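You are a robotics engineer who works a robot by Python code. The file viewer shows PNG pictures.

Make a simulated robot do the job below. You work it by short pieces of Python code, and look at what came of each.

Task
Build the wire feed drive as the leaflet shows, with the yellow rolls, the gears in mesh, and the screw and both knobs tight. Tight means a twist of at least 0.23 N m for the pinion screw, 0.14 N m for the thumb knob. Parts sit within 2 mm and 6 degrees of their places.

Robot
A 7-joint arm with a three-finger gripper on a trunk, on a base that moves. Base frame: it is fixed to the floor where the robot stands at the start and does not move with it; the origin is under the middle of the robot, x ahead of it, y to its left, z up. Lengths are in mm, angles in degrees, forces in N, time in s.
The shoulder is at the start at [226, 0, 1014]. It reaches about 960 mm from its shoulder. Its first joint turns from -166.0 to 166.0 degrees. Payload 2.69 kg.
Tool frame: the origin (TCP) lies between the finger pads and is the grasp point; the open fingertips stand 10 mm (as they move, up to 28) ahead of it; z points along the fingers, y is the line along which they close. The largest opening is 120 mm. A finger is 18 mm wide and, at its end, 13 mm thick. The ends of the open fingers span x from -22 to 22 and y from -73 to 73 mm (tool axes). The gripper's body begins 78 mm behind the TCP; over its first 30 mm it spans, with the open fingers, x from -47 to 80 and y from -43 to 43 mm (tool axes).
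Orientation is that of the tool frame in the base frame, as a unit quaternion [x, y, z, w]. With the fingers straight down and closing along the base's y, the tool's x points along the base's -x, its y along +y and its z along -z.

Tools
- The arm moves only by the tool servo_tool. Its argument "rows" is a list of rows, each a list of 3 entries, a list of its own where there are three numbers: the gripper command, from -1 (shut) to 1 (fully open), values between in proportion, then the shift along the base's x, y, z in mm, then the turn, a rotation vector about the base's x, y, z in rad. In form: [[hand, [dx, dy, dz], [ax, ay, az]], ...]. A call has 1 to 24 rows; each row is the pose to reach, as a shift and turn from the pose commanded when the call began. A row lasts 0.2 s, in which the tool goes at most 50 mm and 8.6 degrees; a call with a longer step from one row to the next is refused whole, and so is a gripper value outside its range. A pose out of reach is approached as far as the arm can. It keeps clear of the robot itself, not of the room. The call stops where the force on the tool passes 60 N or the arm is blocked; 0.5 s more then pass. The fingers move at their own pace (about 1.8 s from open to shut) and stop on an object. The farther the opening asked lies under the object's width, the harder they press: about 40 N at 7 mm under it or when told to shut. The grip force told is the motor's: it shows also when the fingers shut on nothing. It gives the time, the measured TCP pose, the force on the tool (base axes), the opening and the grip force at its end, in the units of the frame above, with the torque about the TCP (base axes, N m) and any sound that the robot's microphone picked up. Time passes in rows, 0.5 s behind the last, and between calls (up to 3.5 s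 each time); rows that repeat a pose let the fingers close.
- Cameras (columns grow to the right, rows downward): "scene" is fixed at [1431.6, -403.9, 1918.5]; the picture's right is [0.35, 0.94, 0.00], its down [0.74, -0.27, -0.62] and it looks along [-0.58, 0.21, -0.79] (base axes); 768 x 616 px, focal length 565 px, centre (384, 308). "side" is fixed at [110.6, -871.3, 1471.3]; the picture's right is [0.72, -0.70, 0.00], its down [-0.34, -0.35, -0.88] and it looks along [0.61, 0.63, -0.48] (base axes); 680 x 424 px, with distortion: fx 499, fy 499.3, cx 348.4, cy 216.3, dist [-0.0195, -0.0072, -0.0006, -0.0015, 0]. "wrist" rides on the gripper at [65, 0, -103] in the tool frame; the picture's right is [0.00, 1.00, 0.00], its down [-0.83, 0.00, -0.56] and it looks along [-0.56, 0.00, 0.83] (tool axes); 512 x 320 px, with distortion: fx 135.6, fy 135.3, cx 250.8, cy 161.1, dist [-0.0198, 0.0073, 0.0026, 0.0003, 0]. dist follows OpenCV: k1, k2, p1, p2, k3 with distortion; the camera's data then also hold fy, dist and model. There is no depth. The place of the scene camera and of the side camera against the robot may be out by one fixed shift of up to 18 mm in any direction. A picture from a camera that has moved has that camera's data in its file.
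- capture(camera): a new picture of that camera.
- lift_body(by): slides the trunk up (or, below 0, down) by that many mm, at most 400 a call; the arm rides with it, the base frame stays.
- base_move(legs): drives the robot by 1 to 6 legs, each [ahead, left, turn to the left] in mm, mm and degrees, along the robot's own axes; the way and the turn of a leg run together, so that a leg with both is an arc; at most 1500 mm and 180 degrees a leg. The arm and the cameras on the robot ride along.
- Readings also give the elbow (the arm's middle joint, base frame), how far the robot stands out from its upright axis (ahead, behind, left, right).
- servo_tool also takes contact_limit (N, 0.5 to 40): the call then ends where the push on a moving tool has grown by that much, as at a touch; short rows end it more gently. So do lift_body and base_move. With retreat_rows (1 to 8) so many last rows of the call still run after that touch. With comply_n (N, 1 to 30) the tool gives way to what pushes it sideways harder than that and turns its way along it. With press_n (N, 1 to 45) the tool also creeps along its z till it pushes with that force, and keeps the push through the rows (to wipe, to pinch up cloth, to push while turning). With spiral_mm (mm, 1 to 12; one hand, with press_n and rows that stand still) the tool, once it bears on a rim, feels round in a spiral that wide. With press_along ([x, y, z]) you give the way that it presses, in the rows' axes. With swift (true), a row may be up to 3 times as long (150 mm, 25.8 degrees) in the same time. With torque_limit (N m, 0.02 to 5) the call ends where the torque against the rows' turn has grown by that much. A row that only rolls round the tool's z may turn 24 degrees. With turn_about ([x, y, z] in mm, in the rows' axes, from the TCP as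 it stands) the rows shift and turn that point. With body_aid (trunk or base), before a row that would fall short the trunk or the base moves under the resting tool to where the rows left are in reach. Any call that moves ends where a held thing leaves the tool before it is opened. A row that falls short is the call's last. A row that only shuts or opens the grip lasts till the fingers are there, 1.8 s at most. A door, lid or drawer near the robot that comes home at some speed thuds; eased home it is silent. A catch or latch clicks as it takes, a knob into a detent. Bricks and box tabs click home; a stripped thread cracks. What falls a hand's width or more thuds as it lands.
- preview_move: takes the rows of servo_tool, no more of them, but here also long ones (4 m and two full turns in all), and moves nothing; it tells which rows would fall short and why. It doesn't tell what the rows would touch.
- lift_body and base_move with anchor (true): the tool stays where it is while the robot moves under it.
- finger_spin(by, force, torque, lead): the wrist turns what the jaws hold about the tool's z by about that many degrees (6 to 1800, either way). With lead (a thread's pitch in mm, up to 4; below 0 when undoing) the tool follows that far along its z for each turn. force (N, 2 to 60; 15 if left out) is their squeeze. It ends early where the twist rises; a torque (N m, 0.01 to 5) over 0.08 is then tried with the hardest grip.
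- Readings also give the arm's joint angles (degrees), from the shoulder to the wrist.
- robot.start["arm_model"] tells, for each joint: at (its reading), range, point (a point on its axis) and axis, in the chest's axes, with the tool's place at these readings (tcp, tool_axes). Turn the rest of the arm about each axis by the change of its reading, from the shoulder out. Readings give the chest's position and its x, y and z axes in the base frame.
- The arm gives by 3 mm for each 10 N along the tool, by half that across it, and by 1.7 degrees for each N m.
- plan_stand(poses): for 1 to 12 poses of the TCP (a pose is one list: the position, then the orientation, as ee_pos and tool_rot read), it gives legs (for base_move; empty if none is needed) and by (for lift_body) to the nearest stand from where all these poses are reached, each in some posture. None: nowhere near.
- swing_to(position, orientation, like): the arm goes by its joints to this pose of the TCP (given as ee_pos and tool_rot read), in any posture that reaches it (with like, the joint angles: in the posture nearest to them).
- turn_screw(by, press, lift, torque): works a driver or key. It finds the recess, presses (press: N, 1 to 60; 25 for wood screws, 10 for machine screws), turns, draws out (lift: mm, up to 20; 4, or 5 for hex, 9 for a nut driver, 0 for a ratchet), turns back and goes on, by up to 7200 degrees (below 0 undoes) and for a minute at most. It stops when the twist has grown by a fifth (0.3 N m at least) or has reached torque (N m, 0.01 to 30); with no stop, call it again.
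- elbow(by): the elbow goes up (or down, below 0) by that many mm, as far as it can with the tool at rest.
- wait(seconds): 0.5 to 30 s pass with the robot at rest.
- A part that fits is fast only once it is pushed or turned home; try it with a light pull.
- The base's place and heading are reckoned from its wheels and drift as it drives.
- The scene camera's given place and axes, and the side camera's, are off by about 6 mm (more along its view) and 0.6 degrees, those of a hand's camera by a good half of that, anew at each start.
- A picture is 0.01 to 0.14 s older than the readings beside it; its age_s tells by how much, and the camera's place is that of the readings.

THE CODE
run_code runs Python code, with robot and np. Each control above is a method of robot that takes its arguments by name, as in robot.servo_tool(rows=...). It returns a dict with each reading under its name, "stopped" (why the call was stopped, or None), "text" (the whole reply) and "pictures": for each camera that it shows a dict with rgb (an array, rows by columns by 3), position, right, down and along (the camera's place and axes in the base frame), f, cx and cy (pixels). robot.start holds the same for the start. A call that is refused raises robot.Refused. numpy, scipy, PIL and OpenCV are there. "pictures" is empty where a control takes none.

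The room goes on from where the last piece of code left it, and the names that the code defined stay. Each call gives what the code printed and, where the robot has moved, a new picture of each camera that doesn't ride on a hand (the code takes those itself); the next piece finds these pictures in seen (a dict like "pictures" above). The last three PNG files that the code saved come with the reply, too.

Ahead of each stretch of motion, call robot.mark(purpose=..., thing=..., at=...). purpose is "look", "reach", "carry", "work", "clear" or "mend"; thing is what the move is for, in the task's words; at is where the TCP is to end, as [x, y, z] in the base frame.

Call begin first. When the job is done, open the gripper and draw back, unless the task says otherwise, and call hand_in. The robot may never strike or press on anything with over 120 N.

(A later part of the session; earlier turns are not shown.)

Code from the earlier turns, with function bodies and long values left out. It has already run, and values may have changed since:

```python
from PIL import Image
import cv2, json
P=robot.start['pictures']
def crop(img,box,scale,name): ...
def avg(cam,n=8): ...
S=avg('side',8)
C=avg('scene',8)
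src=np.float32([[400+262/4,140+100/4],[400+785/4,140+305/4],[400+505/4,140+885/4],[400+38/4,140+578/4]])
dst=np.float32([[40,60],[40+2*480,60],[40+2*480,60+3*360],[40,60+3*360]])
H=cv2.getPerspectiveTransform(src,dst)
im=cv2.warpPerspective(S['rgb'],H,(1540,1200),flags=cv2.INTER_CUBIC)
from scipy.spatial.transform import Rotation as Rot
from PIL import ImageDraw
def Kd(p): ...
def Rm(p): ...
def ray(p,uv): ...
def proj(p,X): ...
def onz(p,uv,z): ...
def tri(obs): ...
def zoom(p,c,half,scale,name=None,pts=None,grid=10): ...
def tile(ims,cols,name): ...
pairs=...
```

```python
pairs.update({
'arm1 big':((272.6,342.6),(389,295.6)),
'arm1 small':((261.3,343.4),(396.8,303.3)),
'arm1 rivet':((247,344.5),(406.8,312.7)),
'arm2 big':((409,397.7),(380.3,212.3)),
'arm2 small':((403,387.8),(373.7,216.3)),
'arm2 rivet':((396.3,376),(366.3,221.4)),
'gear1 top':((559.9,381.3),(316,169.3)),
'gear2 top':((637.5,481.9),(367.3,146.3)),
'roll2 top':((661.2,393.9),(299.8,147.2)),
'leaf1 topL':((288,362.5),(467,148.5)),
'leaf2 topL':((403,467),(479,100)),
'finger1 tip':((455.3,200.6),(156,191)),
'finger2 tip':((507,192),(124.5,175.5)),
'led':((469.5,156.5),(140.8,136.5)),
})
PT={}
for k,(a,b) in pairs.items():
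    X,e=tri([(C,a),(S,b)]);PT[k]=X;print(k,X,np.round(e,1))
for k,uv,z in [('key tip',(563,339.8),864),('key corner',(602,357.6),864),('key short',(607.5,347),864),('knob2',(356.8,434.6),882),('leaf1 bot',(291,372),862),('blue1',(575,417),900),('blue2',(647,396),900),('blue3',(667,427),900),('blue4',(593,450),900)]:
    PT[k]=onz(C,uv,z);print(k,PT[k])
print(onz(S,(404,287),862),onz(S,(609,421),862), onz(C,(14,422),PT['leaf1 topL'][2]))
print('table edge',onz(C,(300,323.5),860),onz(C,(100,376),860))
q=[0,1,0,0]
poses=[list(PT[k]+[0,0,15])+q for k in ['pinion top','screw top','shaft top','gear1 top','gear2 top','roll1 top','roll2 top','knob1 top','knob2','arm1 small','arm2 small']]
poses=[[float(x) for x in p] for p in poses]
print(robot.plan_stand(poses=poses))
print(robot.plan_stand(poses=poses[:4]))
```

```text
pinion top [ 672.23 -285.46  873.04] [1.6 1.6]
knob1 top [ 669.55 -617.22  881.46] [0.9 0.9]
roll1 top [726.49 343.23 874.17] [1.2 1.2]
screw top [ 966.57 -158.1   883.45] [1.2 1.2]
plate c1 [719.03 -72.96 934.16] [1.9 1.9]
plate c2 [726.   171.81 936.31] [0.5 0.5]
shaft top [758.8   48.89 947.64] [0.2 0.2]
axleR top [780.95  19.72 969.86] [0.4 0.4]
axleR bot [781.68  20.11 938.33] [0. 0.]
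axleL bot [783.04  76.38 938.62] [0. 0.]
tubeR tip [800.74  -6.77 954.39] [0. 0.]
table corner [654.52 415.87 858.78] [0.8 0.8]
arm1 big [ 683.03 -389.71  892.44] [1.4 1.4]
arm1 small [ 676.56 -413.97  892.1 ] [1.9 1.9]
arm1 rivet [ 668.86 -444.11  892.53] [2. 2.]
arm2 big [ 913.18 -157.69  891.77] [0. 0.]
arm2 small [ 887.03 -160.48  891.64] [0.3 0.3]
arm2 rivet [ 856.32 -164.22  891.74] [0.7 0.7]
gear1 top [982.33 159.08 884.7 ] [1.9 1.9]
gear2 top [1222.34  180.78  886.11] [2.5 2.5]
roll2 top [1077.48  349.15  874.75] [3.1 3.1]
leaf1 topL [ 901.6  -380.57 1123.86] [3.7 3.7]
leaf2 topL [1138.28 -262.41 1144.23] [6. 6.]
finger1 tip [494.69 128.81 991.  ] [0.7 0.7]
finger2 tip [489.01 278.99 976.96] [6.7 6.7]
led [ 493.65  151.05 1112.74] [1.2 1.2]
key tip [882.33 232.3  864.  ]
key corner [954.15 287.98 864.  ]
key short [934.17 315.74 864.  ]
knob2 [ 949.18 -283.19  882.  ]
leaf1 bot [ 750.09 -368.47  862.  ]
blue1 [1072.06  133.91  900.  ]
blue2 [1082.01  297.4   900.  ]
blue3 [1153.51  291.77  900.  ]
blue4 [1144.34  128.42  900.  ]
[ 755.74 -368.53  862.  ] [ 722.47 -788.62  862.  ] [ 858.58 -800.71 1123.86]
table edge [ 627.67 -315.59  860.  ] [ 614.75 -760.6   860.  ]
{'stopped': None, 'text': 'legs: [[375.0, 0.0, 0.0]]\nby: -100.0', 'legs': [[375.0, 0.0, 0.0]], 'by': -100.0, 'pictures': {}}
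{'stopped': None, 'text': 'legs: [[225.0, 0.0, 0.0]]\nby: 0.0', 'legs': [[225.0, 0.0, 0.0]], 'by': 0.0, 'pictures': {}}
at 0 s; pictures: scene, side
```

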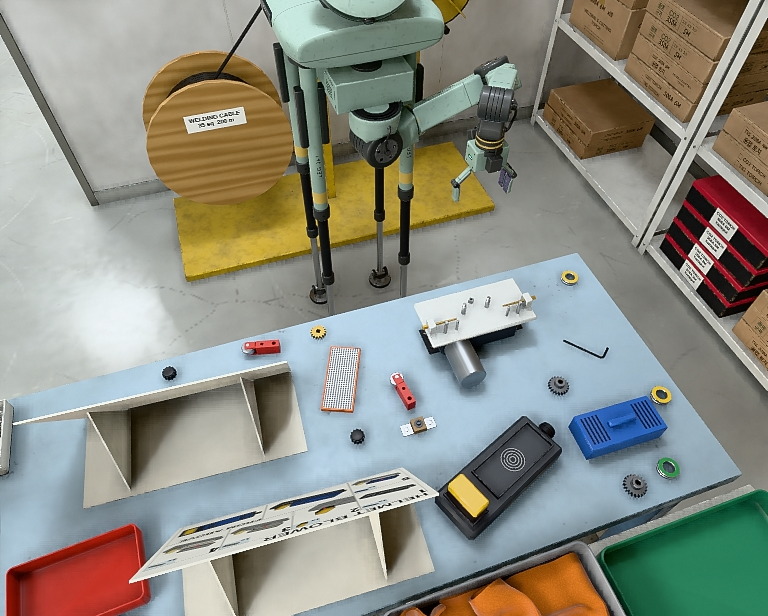

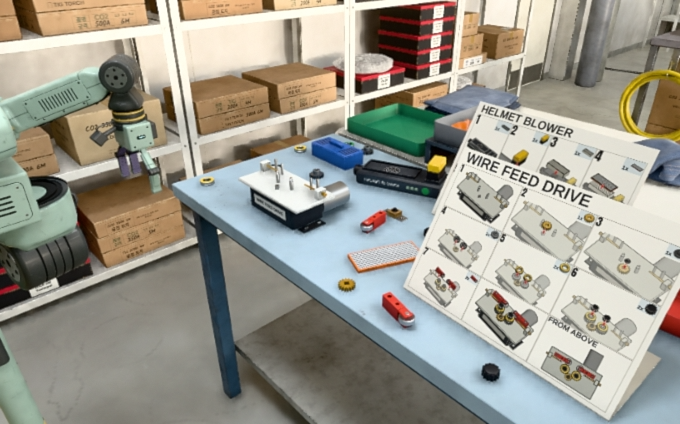

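```python
print('rear feet',onz(C,(318,294),0),onz(C,(380,278),0))
AM=robot.start['arm_model']
def fk(q,chest):
    R=np.eye(3);t=np.zeros(3);pts=[]
    for i in range(7):
        p=np.array(AM['point'][i]);a=np.array(AM['axis'][i])
        pts.append(R@p+t+chest)
        Ri=Rot.from_rotvec(a/np.linalg.norm(a)*np.radians(q[i]-AM['at'][i])).as_matrix()
        t=R@(p-Ri@p)+t;R=R@Ri
    return R@np.array(AM['tcp'])+t+chest, R@np.array(AM['tool_axes']).T, pts
print(fk([0]*7,np.array([125.5,0,1014])))
def Rdown(yaw): # yaw about base z from start orientation
    return Rot.from_euler('z',yaw,degrees=True)*Rot.from_quat([0,1,0,0])
off=np.array([9,14,0.])
p0=np.array(robot.start['ee_pos'])
def prev(seq,base):
    rows=[[1,[float(x) for x in (np.array(p)-[base[0],base[1],0]-p0)],[0,0,float(np.radians(y))]] for p,y in seq]
    return robot.preview_move(rows=rows)['text']
T=lambda k,dz:PT[k]-off+[0,0,dz]
for base in [(290,30),(300,60)]:
  for yaw in [0,90,-90]:
    seq=[(T('pinion top',150),yaw),(T('pinion top',15),yaw),(T('pinion top',150),yaw),(T('shaft top',70),yaw),(T('shaft top',15),yaw),(T('shaft top',90),yaw),(T('screw top',120),yaw),(T('screw top',20),yaw),(T('shaft top',90),yaw),(T('gear2 top',100),yaw),(T('gear2 top',15),yaw),(T('gear2 top',100),yaw),(T('shaft top',90),yaw),(T('roll1 top',120),yaw),(T('roll1 top',15),yaw),(T('shaft top',90),yaw),(T('roll2 top',15),yaw),(T('shaft top',90),yaw),(T('knob1 top',120),yaw),(T('knob1 top',15),yaw)]
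    print(base,yaw,prev(seq,base))
```

```text
rear feet [-154.69 -127.5     0.  ] [-147.9   160.32    0.  ]
(array([225.4 ,   0.04,  58.66]), array([[-1., -0.,  0.],
       [-0.,  1., -0.],
       [-0., -0., -1.]]), [array([ 225.5,    0. , 1114. ]), array([ 225.5,    0. , 1014. ]), array([225.48,  -0.02, 906.06]), array([260.73,   0.02, 654.05]), array([225.37,   0.03, 538.85]), array([225.4 ,   0.04, 294.06]), array([225.4 ,   0.04, 224.06])])
Traceback (most recent call last):
  File "code6", line 24, in <module>
    print(base,yaw,prev(seq,base))
                   ~~~~^^^^^^^^^^
  File "code6", line 19, in prev
    return robot.preview_move(rows=rows)['text']
           ~~~~~~~~~~~~~~~~~~^^^^^^^^^^^
Refused: row 17 goes too far
at 0 s; pictures: scene, side
```

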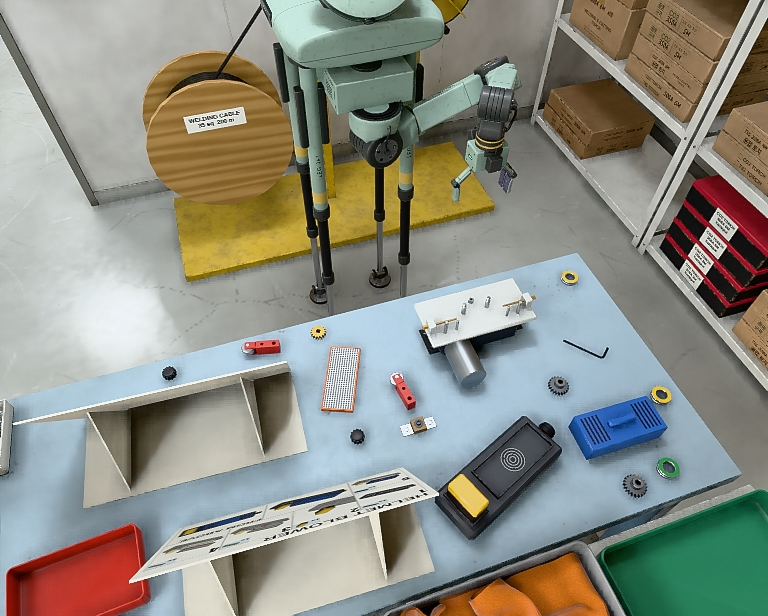

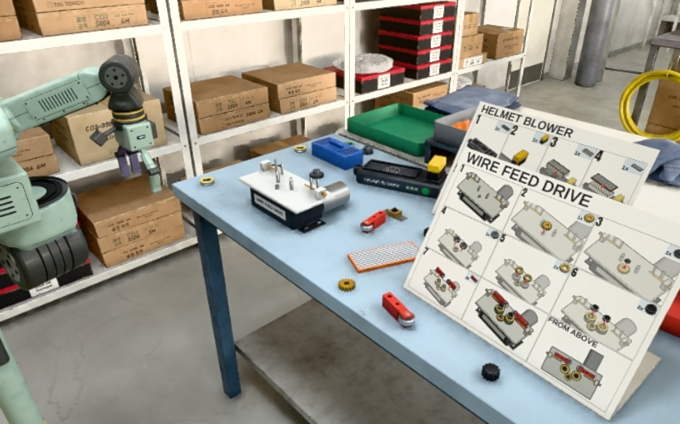

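```python
for base in [(200,0),(300,60)]:
  for yaw in [0,90,-90]:
    seq=[(T('pinion top',150),yaw),(T('pinion top',15),yaw),(T('pinion top',150),yaw),(T('shaft top',70),yaw),(T('shaft top',15),yaw),(T('shaft top',90),yaw),(T('screw top',120),yaw),(T('screw top',20),yaw),(T('shaft top',90),yaw),(T('gear2 top',100),yaw),(T('gear2 top',15),yaw)]
    print(base,yaw,prev(seq,base))
    seq=[(T('shaft top',90),yaw),(T('roll1 top',120),yaw),(T('roll1 top',15),yaw),(T('shaft top',90),yaw),(T('roll2 top',15),yaw),(T('shaft top',90),yaw),(T('knob1 top',120),yaw),(T('knob1 top',15),yaw)]
    print('   ',prev(seq,base))
```

```text
(200, 0) 0 would fall short: row 10, 11 (row 10: joint 7 at its end (1 is at the shoulder); short by 132.0 mm and 0.0 degrees; no clear posture reaches the last pose from here; it does with the base 200.0 mm ahead and 0.0 to the left; with body_aid the robot looks for a place from which the rows are in reach)
    would fall short: row 5, 6 (row 5: joint 7 at its end (1 is at the shoulder); short by 100.0 mm and 0.0 degrees; another posture of the arm reaches the last pose; with body_aid the robot looks for a place from which the rows are in reach)
(200, 0) 90 would fall short: row 10, 11 (row 10: the arm is stretched; short by 114.0 mm and 0.0 degrees; no clear posture reaches the last pose from here; it does with the base 200.0 mm ahead and 0.0 to the left; with body_aid the robot looks for a place from which the rows are in reach)
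    would fall short: row 5 (row 5: the arm is stretched; short by 5.0 mm and 0.0 degrees; another posture of the arm reaches the last pose; with body_aid the robot looks for a place from which the rows are in reach)
(200, 0) -90 would fall short: row 4, 5, 6, 7, 8, 9, 10, 11 (row 4: joint 6, 7 at its end (1 is at the shoulder); short by 158.0 mm and 0.0 degrees; no clear posture reaches the last pose from here; it does with the base 200.0 mm ahead and 0.0 to the left; with body_aid the robot looks for a place from which the rows are in reach)
    would fall short: row 1, 2, 3, 4, 5, 6, 7, 8 (row 1: joint 6, 7 at its end (1 is at the shoulder); short by 75.0 mm and 43.0 degrees; another posture of the arm reaches the last pose; with body_aid the robot looks for a place from which the rows are in reach)
(300, 60) 0 would fall short: row 10 (row 10: joint 7 at its end (1 is at the shoulder); short by 8.0 mm and 0.0 degrees; another posture of the arm reaches the last pose; with body_aid the robot looks for a place from which the rows are in reach)
    would fall short: row 7, 8 (row 7: the arm is stretched; short by 15.0 mm and 0.0 degrees; another posture of the arm reaches the last pose; with body_aid the robot looks for a place from which the rows are in reach)
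(300, 60) 90 every row is in reach
    would fall short: row 7, 8 (row 7: the arm is stretched; short by 20.0 mm and 0.0 degrees; another posture of the arm reaches the last pose; with body_aid the robot looks for a place from which the rows are in reach)
(300, 60) -90 would fall short: row 4, 5, 6, 7, 8, 9, 10, 11 (row 4: joint 6, 7 at its end (1 is at the shoulder); short by 22.0 mm and 0.0 degrees; another posture of the arm reaches the last pose; with body_aid the robot looks for a place from which the rows are in reach)
    would fall short: row 1, 2, 3, 4, 5, 6, 7, 8 (row 1: joint 6, 7 at its end (1 is at the shoulder); short by 38.0 mm and 16.0 degrees; another posture of the arm reaches the last pose; with body_aid the robot looks for a place from which the rows are in reach)
at 0 s; pictures: scene, side
```

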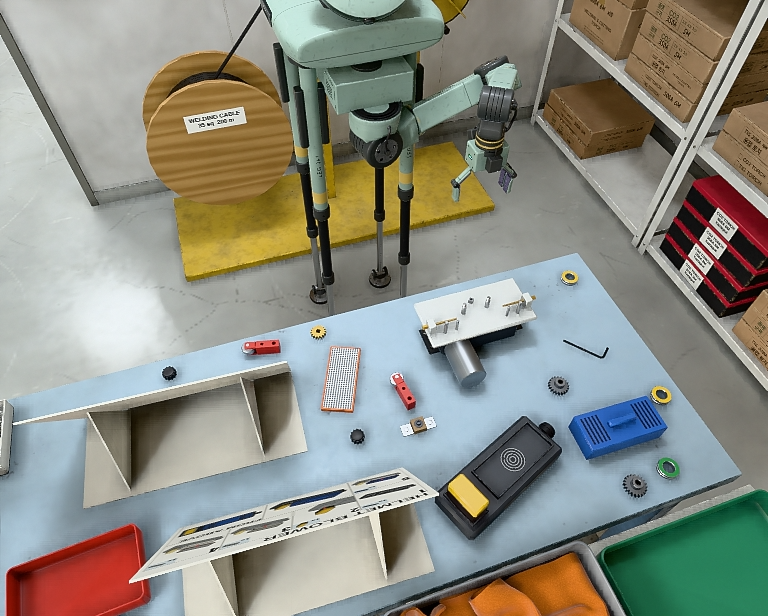

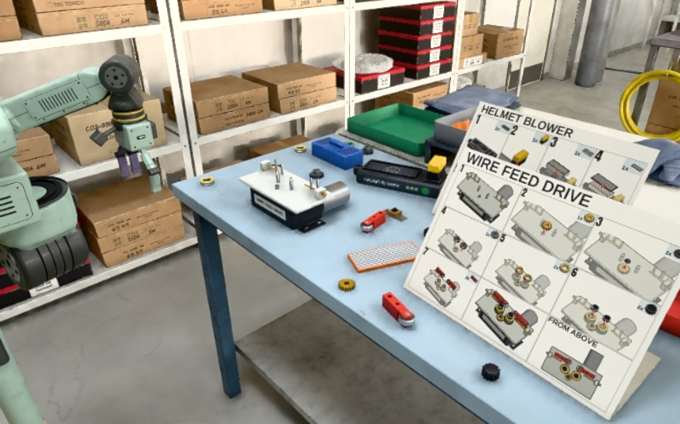

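```python
from scipy.spatial.transform import Slerp
from scipy.optimize import least_squares
class St: pass
st=St(); st.p=np.array(robot.start['ee_pos'],float); st.R=Rdown(0); st.g=120.; st.r=robot.start
LOG=[dict(name='start',r=robot.start,wrist=P['wrist'],scene=C,side=S,cp=st.p.copy(),cR=st.R)]
def hand(w): return float(np.clip(w/60.-1,-1,1))
def show(r):
    keys=['t','ee_pos','tool_rot','force','moment','opening','grasp_force','joint angles','elbow']
    print(' | '.join(f"{k}: {r.get(k)}" for k in keys))
    known=keys+['trunk travel left (down, up)','robot x, y, heading','stands out','chest position','chest axes']
    for l in r['text'].split('\n'):
        if not any(l.startswith(k+':') for k in known): print('   >>',l)
    if r.get('stopped'): print('   STOPPED',r['stopped'])
def sync(r):
    st.r=r; st.p=np.array(r['ee_pos'],float); st.R=Rot.from_quat(r['tool_rot'])
def yawof(R):
    y=R.as_matrix()[:,1]; return (np.degrees(np.arctan2(y[1],y[0]))-90)%360
def plan(wps,R=None,g=None,v=45.,w=8.0,rad=40.,rspan=(0,1),gspan=(0,1),nmin=1):
    pts=[st.p.copy()]+[np.array(x,float) for x in wps]
    dense=[pts[0]]
    for i in range(1,len(pts)-1):
        a,b,c=pts[i-1],pts[i],pts[i+1]
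        la,lc=np.linalg.norm(b-a),np.linalg.norm(c-b)
        A=b+(a-b)/la*min(rad,la/2);B=b+(c-b)/lc*min(rad,lc/2)
        for s in np.linspace(0,1,20): dense.append((1-s)**2*A+2*s*(1-s)*b+s*s*B)
    dense.append(pts[-1]);dense=np.array(dense)
    L=np.r_[0,np.cumsum(np.linalg.norm(np.diff(dense,axis=0),axis=1)+1e-9)]
    R=st.R if R is None else R; g=st.g if g is None else g
    if np.isscalar(R):
        dy=R-yawof(st.R); Rend=Rdown(R)
        res=(Rend*(Rot.from_euler('z',dy,degrees=True)*st.R).inv()).as_rotvec()
        Rf=lambda s:Rot.from_rotvec(res*s)*Rot.from_euler('z',dy*s,degrees=True)
    else:
        Rend=R; rv=(R*st.R.inv()).as_rotvec(); Rf=lambda s:Rot.from_rotvec(rv*s)
    def prof(t,a=0.25):
        vm=1/(1-a)
        return np.where(t<a,vm*t*t/(2*a),np.where(t>1-a,1-vm*(1-t)**2/(2*a),vm*(t-a/2)))
    for n in range(nmin,200):
        s=prof(np.arange(n+1)/n)
        X=np.array([np.interp(s*L[-1],L,dense[:,k]) for k in range(3)]).T
        sr=np.clip((s-rspan[0])/(rspan[1]-rspan[0]),0,1)
        Rs=[Rf(x) for x in sr]
        tot=abs(dy) if np.isscalar(R) else 0
        if np.linalg.norm(np.diff(X,axis=0),axis=1).max()<=v and max(np.degrees((Rs[i+1]*Rs[i].inv()).magnitude()) for i in range(n))<=w and tot*np.diff(sr).max()<=w: break
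    rows=[]
    for i in range(1,n+1):
        gi=g if s[i]>=gspan[0] else st.g
        rows.append((gi,X[i],Rs[i]*st.R))
    return rows
def run(rows,quiet=False,**kw):
    r=None
    for k in range(0,len(rows),24):
        ch=rows[k:k+24]
        rr=[[hand(g),[float(x) for x in p-st.p],[float(x) for x in (R*st.R.inv()).as_rotvec()]] for g,p,R in ch]
        r=robot.servo_tool(rows=rr,**kw); st.r=r; st.g=ch[-1][0]
        st.p=np.array(ch[-1][1],float);st.R=ch[-1][2]
        if r['stopped'] or 'press_n' in kw or 'comply_n' in kw or np.linalg.norm(st.p-r['ee_pos'])>8:
            sync(r); print('   (synced)'); break
    if not quiet: show(r)
    return r
def go(wps,R=None,g=None,kw={},**k): return run(plan(wps,R,g,**k),**kw)
def pv(rows):
    idx=np.unique(np.linspace(0,len(rows)-1,min(24,len(rows))).round().astype(int))
    print(robot.preview_move(rows=[[hand(rows[i][0]),[float(x) for x in rows[i][1]-st.p],[float(x) for x in (rows[i][2]*st.R.inv()).as_rotvec()]] for i in idx])['text'])
def snap(name,n=4):
    e=dict(name=name,r=st.r,cp=st.p.copy(),cR=st.R)
    for c in ['wrist','scene','side']: e[c]=avg(c,n)
    LOG.append(e); return e
def mark(p,t,at): robot.mark(purpose=p,thing=t,at=[float(x) for x in at])
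mark('reach','pinion',[663,-299,890])
go([[450,130,1035]],R=90,g=60)
e=snap('pre_drive')
r=robot.base_move(legs=[[310,0,0]]); show(r); sync(r); print(r['text'])
e=snap('driven')
zoom(e['wrist'],(256,160),(256,160),2.5,'a.png',grid=20)
```

```text
t: 3.7 | ee_pos: [446.6, 131.1, 1034.4] | tool_rot: [0.709, -0.705, 0.001, -0.001] | force: [1.1, -0.1, 0.0] | moment: [0.02, -0.03, 0.02] | opening: 60.6 | grasp_force: 0.1 | joint angles: [-105.5, 110.1, 48.7, 131.0, 46.7, 104.0, 51.0] | elbow: [163.5, 326.0, 1158.4]
   >> joints allow a turn about the tool's z of: [130.0, 0.0]
t: 6.6 | ee_pos: [754.2, 132.0, 1033.2] | tool_rot: [0.709, -0.705, 0.0, 0.0] | force: [-0.5, 0.3, 0.4] | moment: [0.02, 0.03, 0.0] | opening: 60.6 | grasp_force: 0.0 | joint angles: [-103.4, 107.9, 48.2, 131.0, 47.6, 106.1, 49.1] | elbow: [477.8, 331.6, 1146.3]
t: 6.6
ee_pos: [754.2, 132.0, 1033.2]
tool_rot: [0.709, -0.705, 0.0, 0.0]
force: [-0.5, 0.3, 0.4]
moment: [0.02, 0.03, 0.0]
opening: 60.6
grasp_force: 0.0
joint angles: [-103.4, 107.9, 48.2, 131.0, 47.6, 106.1, 49.1]
elbow: [477.8, 331.6, 1146.3]
trunk travel left (down, up): [-591.0, 22.0]
robot x, y, heading: [308.2, 3.0, 0.3]
stands out: [499.0, 306.0, 411.0, 306.0]
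chest position: [432.4, -1.0, 1013.1]
chest axes: [[1.0, 0.004, -0.0004], [-0.004, 1.0, 0.0], [0.0004, 0.0, 1.0]]
at 7 s; pictures: scene, side, a.png
```

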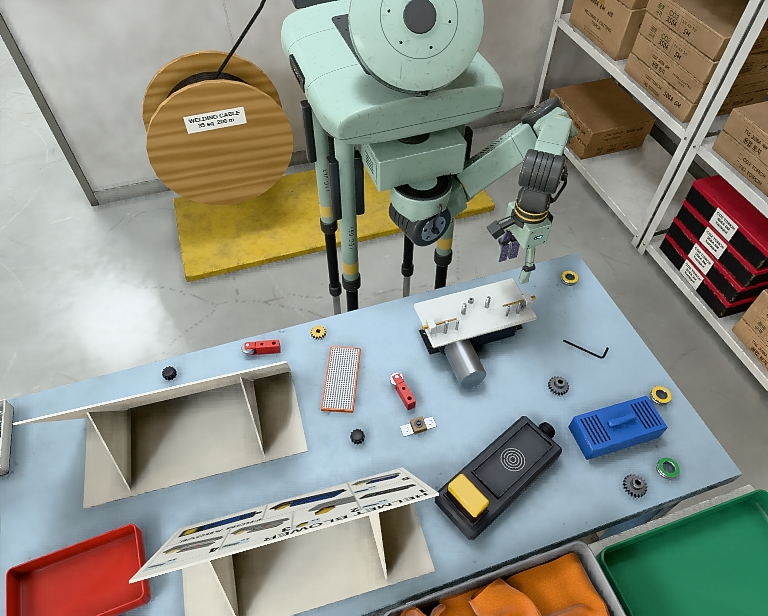

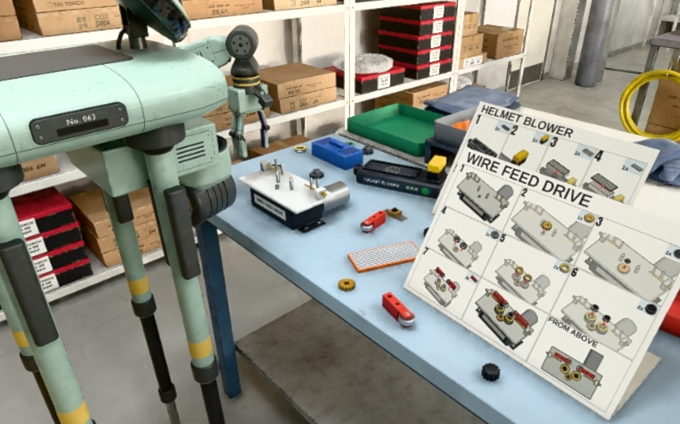

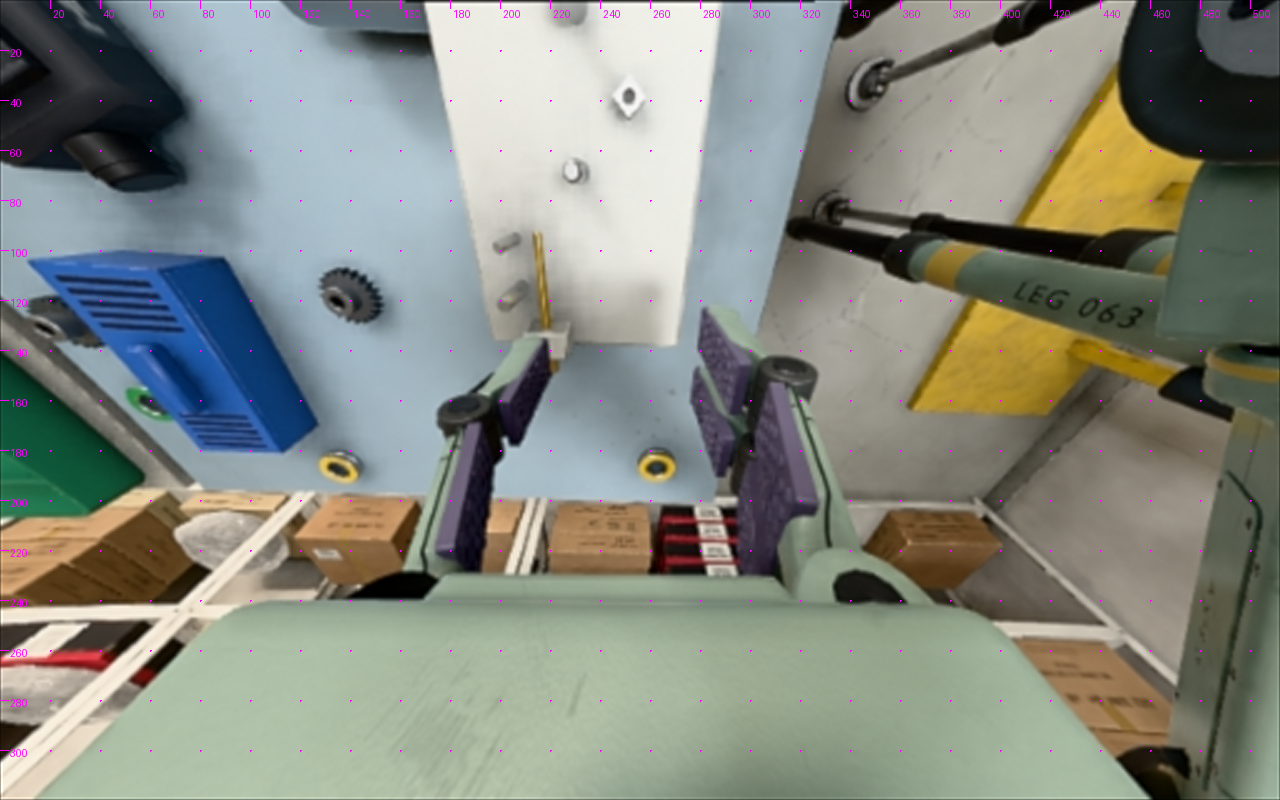

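```python
for tgt in [(750,35,1000),(750,35,960),(772,6,975),(663,-299,885),(717,329,885),(1213,167,900),(730,35,960),(710,35,960),(690,35,960)]:
    print(tgt,end=' ');pv(plan([tgt],R=90))
for y in [30,150,200,270]:
    print(y,end=' ');pv(plan([(750,35,970)],R=y))
print(LOG[1]['r']['text'])
for e in LOG:
    r=e['r'];t,R,pts=fk(r['joint angles'],np.zeros(3));A=np.array(r['chest axes']).T
    print(A@t+r['chest position'],r['ee_pos'],np.linalg.norm(pts[5]-pts[1]))
    Rt=Rot.from_quat(r['tool_rot']).as_matrix()
    print('  cam in tool',Rt.T@(e['wrist']['position']-r['ee_pos']),np.round(Rm(e['wrist'])@Rt,4).tolist())
zoom(LOG[-1]['wrist'],(240,50),(40,40),12,'a.png')
```

```text
(750, 35, 1000) every row is in reach
(750, 35, 960) every row is in reach
(772, 6, 975) every row is in reach
(663, -299, 885) would fall short: row 6, 7, 8, 9, 10 (row 6: joint 4 at its end (1 is at the shoulder); short by 12.0 mm and 0.0 degrees; another posture of the arm reaches the last pose; with body_aid the robot looks for a place from which the rows are in reach)
(717, 329, 885) every row is in reach
(1213, 167, 900) every row is in reach
(730, 35, 960) every row is in reach
(710, 35, 960) would fall short: row 4 (row 4: joint 4 at its end (1 is at the shoulder); short by 22.0 mm and 0.0 degrees; the last pose is in reach with the trunk moved by -50.0 mm; with body_aid the robot looks for a place from which the rows are in reach)
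(690, 35, 960) would fall short: row 4, 5 (row 4: joint 4 at its end (1 is at the shoulder); short by 23.0 mm and 0.0 degrees; the last pose is in reach with the trunk moved by -50.0 mm; with body_aid the robot looks for a place from which the rows are in reach)
30 every row is in reach
150 every row is in reach
200 every row is in reach
270 every row is in reach
t: 3.7
ee_pos: [446.6, 131.1, 1034.4]
tool_rot: [0.709, -0.705, 0.001, -0.001]
force: [1.1, -0.1, 0.0]
moment: [0.02, -0.03, 0.02]
opening: 60.6
grasp_force: 0.1
joint angles: [-105.5, 110.1, 48.7, 131.0, 46.7, 104.0, 51.0]
elbow: [163.5, 326.0, 1158.4]
joints allow a turn about the tool's z of: [130.0, 0.0]
trunk travel left (down, up): [-591.0, 22.0]
robot x, y, heading: [-2.4, -1.7, -0.1]
stands out: [498.0, 306.0, 404.0, 306.0]
chest position: [126.2, 0.6, 1012.8]
chest axes: [[1.0, 0.0, 0.0001], [0.0, 1.0, 0.0002], [-0.0001, -0.0002, 1.0]]
[483.95 181.05 999.74] [485.6, 181.2, 1000.7] 385.45973243193185
  cam in tool [  65.8     0.27 -102.2 ] [[0.007, 1.0, -0.0001], [-0.8318, 0.0058, -0.555], [-0.555, 0.004, 0.8318]]
[ 447.62  130.96 1033.78] [446.6, 131.1, 1034.4] 362.76784028723097
  cam in tool [  65.61   -1.12 -102.8 ] [[0.0029, 1.0, -0.0014], [-0.8305, 0.0017, -0.5569], [-0.5568, 0.0029, 0.8306]]
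[ 753.75  130.89 1033.21] [754.2, 132.0, 1033.2] 362.7675931723837
  cam in tool [  64.41   -1.24 -103.4 ] [[0.0054, 0.9999, -0.0007], [-0.8311, 0.0042, -0.556], [-0.5559, 0.0036, 0.8311]]
at 7 s; pictures: scene, side, a.png
```

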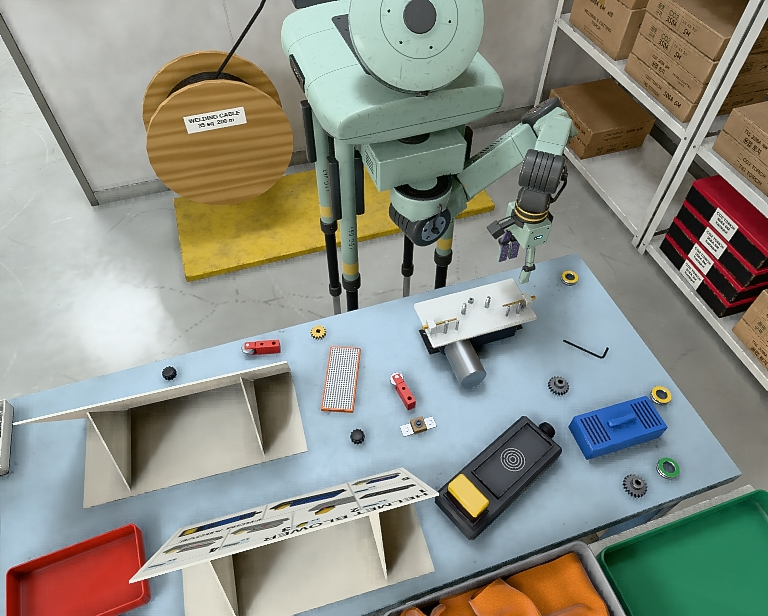

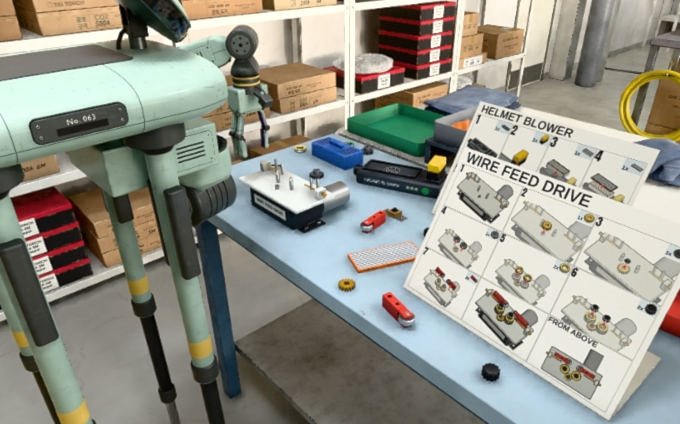

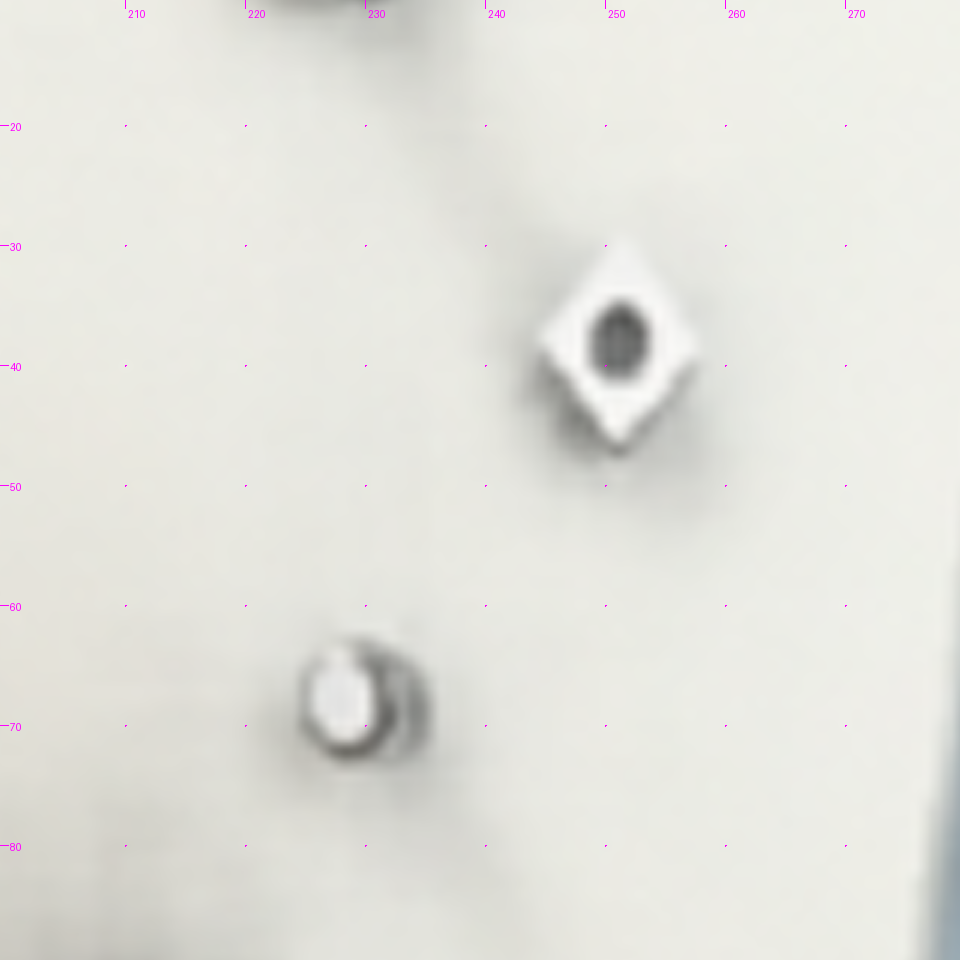

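```python
CAM0=np.array([65,0,-103.])
RC0=np.array([[0,1,0],[-0.8311,0,-0.5561],[-0.5561,0,0.8311]])
def tcp_from_cam(w):
    U,_,Vt=np.linalg.svd(Rm(w).T@RC0);R=U@Vt
    return w['position']-R@CAM0,Rot.from_matrix(R)
for e in LOG:
    p,R=tcp_from_cam(e['wrist']);print(p,yawof(R),R.as_matrix()[:,2]*57.3,yawof(Rot.from_quat(e['r']['tool_rot'])))
def sync(r):
    st.r=r; st.p,st.R=tcp_from_cam(robot.capture(camera='wrist')['pictures']['wrist'])
def snap(name,n=4):
    e=dict(name=name,r=st.r,cp=st.p.copy(),cR=st.R)
    for c in ['wrist','scene','side']: e[c]=avg(c,n)
    e['p'],e['R']=tcp_from_cam(e['wrist'])
    print(f"[{len(LOG)}] {name}: cmd {st.p} yaw {yawof(st.R):.2f} | cam-tcp {e['p']} yaw {yawof(e['R']):.2f} tilt {e['R'].as_matrix()[:2,2]*57.3}")
    LOG.append(e); return e
for e in LOG: e['p'],e['R']=tcp_from_cam(e['wrist'])
sync(st.r)
pv(plan([(755,20,1012),(745,-150,1005),(680,-280,975),(663,-290,945)],R=90))
go([(755,20,1012)],R=90)
e=snap('over_plate')
zoom(e['wrist'],(250,130),(110,100),5,'a.png',grid=20)
go([(745,-150,1005),(680,-275,975),(663,-285,945)],R=90)
e=snap('over_pinion')
zoom(e['wrist'],(256,130),(256,130),2.5,'b.png',grid=20)
zoom(e['wrist'],proj(e['wrist'],T('pinion top',0)),30,14,'c.png',grid=5)
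```

```text
[484.66 181.94 999.82] 0.2870580464859245 [ -0.07   0.01 -57.3 ] 359.885408479171
[ 447.38  130.59 1034.26] 90.49577473469782 [  0.08   0.05 -57.3 ] 90.32416260992068
[ 755.01  132.58 1033.59] 90.63668005732188 [ -0.04  -0.01 -57.3 ] 90.32416196140827
every row is in reach
t: 7.7 | ee_pos: [754.8, 19.5, 1012.9] | tool_rot: [-0.706, 0.708, 0.003, 0.002] | force: [0.5, -0.8, 0.3] | moment: [-0.03, 0.02, 0.02] | opening: 60.6 | grasp_force: 0.1 | joint angles: [-87.6, 112.7, 46.9, 138.2, 43.0, 98.0, 27.3] | elbow: [572.5, 320.7, 1176.4]
   >> joints allow a turn about the tool's z of: [160.0, 0.0]
[3] over_plate: cmd [ 755.   20. 1012.] yaw 90.00 | cam-tcp [ 753.57   21.29 1012.78] yaw 90.15 tilt [0.03 0.33]
t: 10.4 | ee_pos: [663.5, -284.8, 946.2] | tool_rot: [-0.707, 0.707, 0.001, 0.002] | force: [-0.9, 0.7, -0.2] | moment: [0.05, 0.0, 0.02] | opening: 60.6 | grasp_force: 0.0 | joint angles: [-6.0, 108.3, 66.6, 132.1, 60.8, 94.2, -40.7] | elbow: [871.0, 6.4, 1139.0]
   >> joints allow a turn about the tool's z of: [220.0, -140.0]
[4] over_pinion: cmd [ 663. -285.  945.] yaw 90.00 | cam-tcp [ 662.69 -284.    945.71] yaw 90.16 tilt [0.1  0.28]
at 10 s; pictures: scene, side, a.png, b.png, c.png
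```

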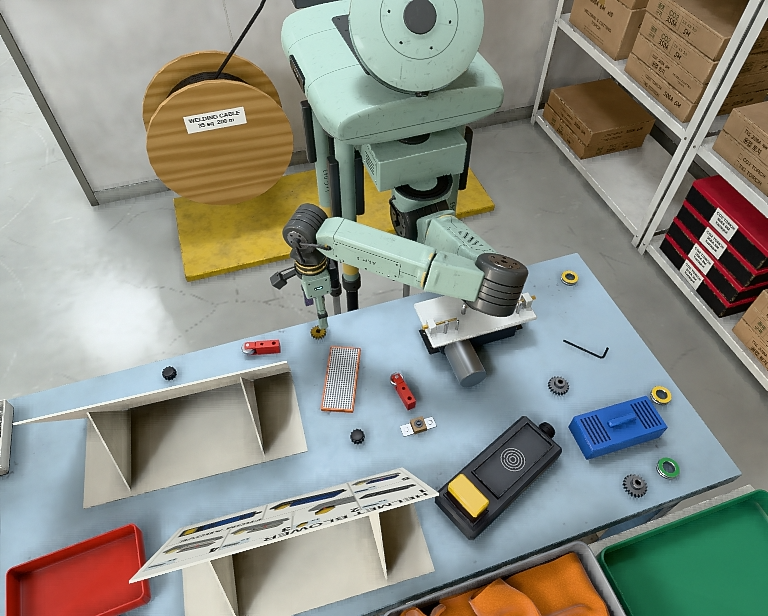

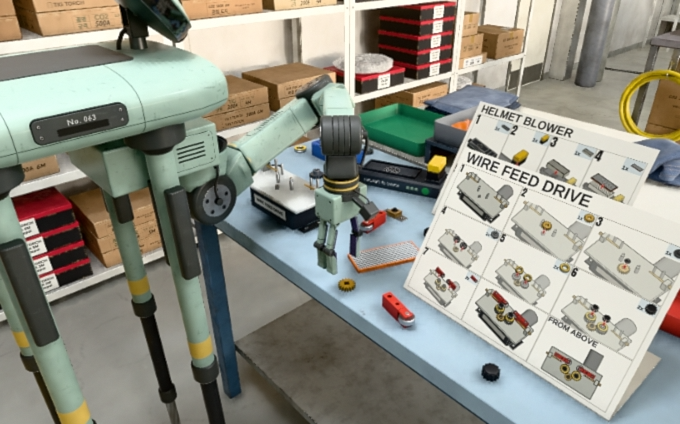

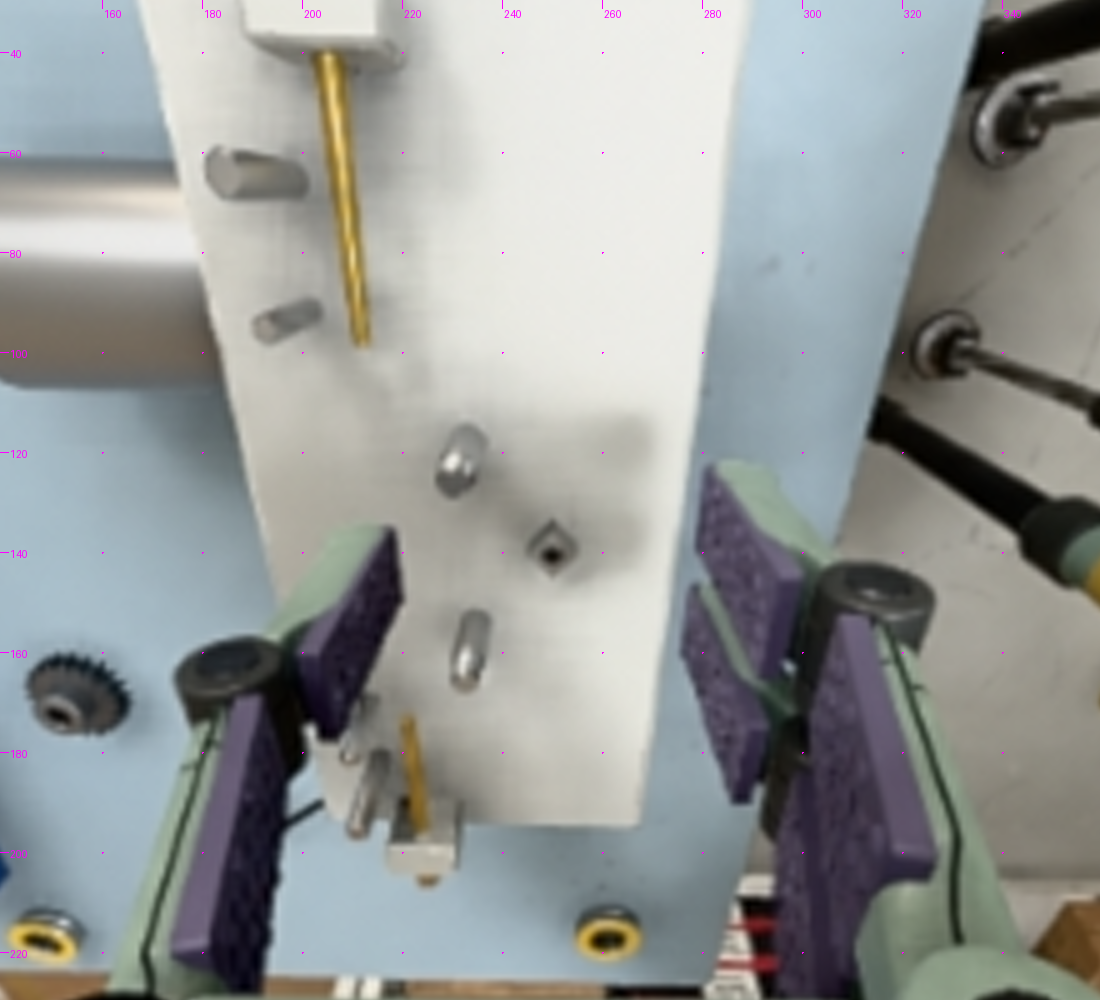

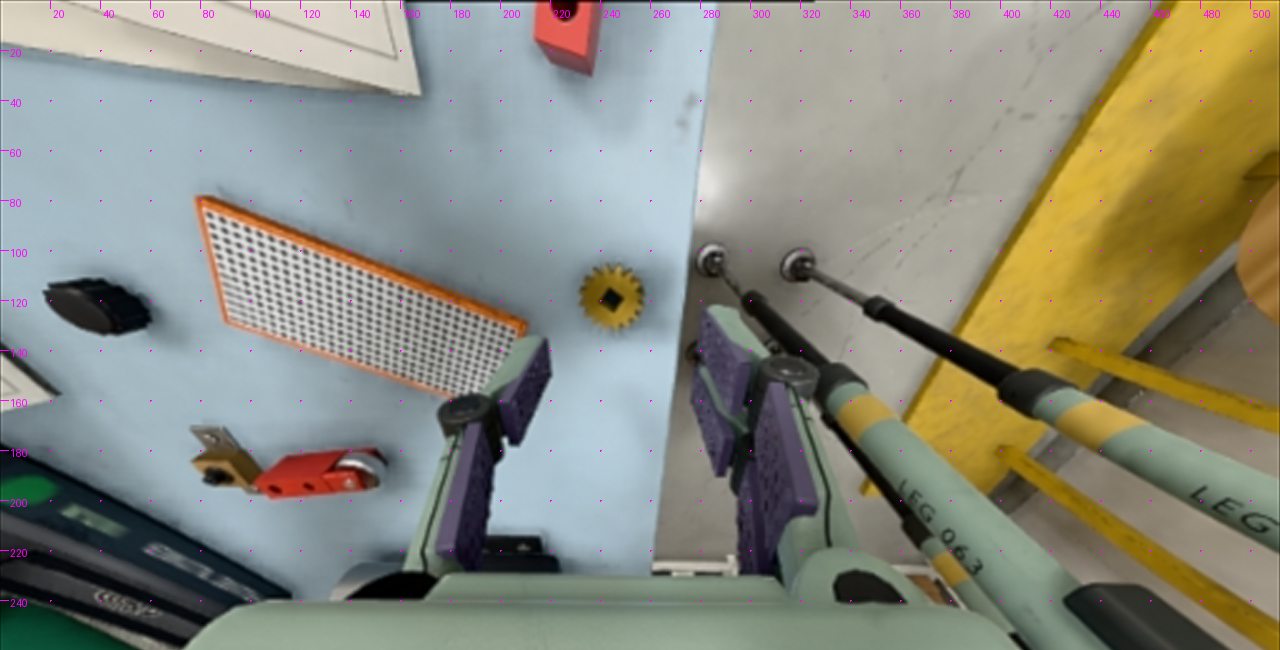

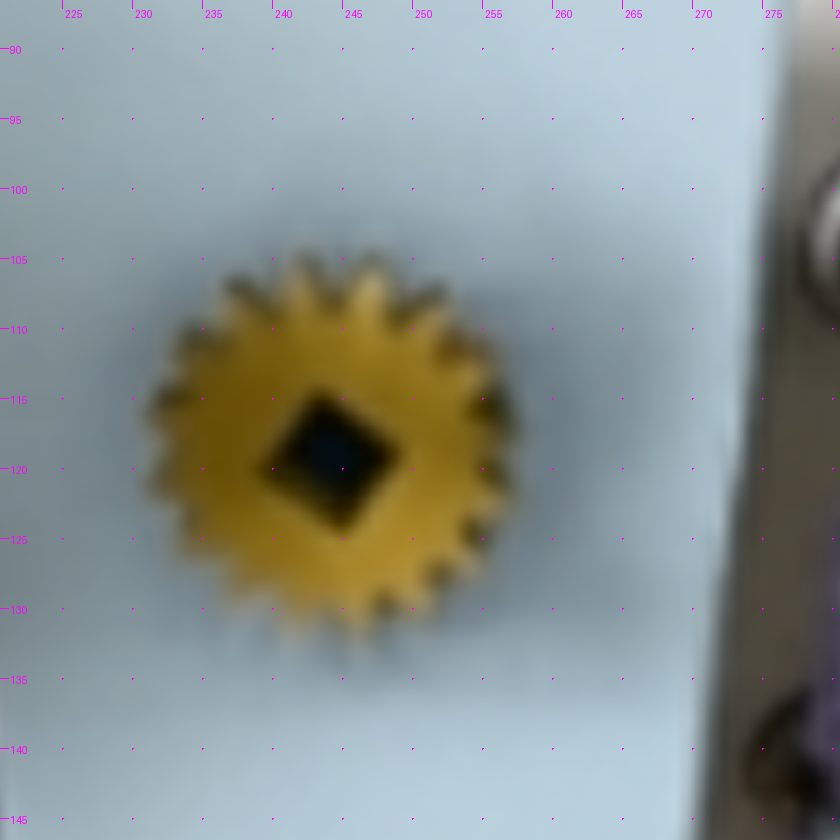

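```python
tile([zoom(LOG[0]['wrist'],(165,170),35,10,grid=5),zoom(LOG[0]['wrist'],(338,165),(35,45),10,grid=5)],2,'a.png')
tile([zoom(LOG[3]['wrist'],(205,155),(25,40),14,grid=5),zoom(LOG[3]['wrist'],(292,155),(25,40),14,grid=5)],2,'b.png')
ims=[]
for c in ['scene','side']:
    for i in [2,3,4]:
        ims.append(zoom(LOG[i][c],proj(LOG[i][c],LOG[i]['p']+off+[0,0,55]),(30,48),7,grid=5))
tile(ims,3,'c.png')
```

```text
at 10 s; pictures: a.png, b.png, c.png
```

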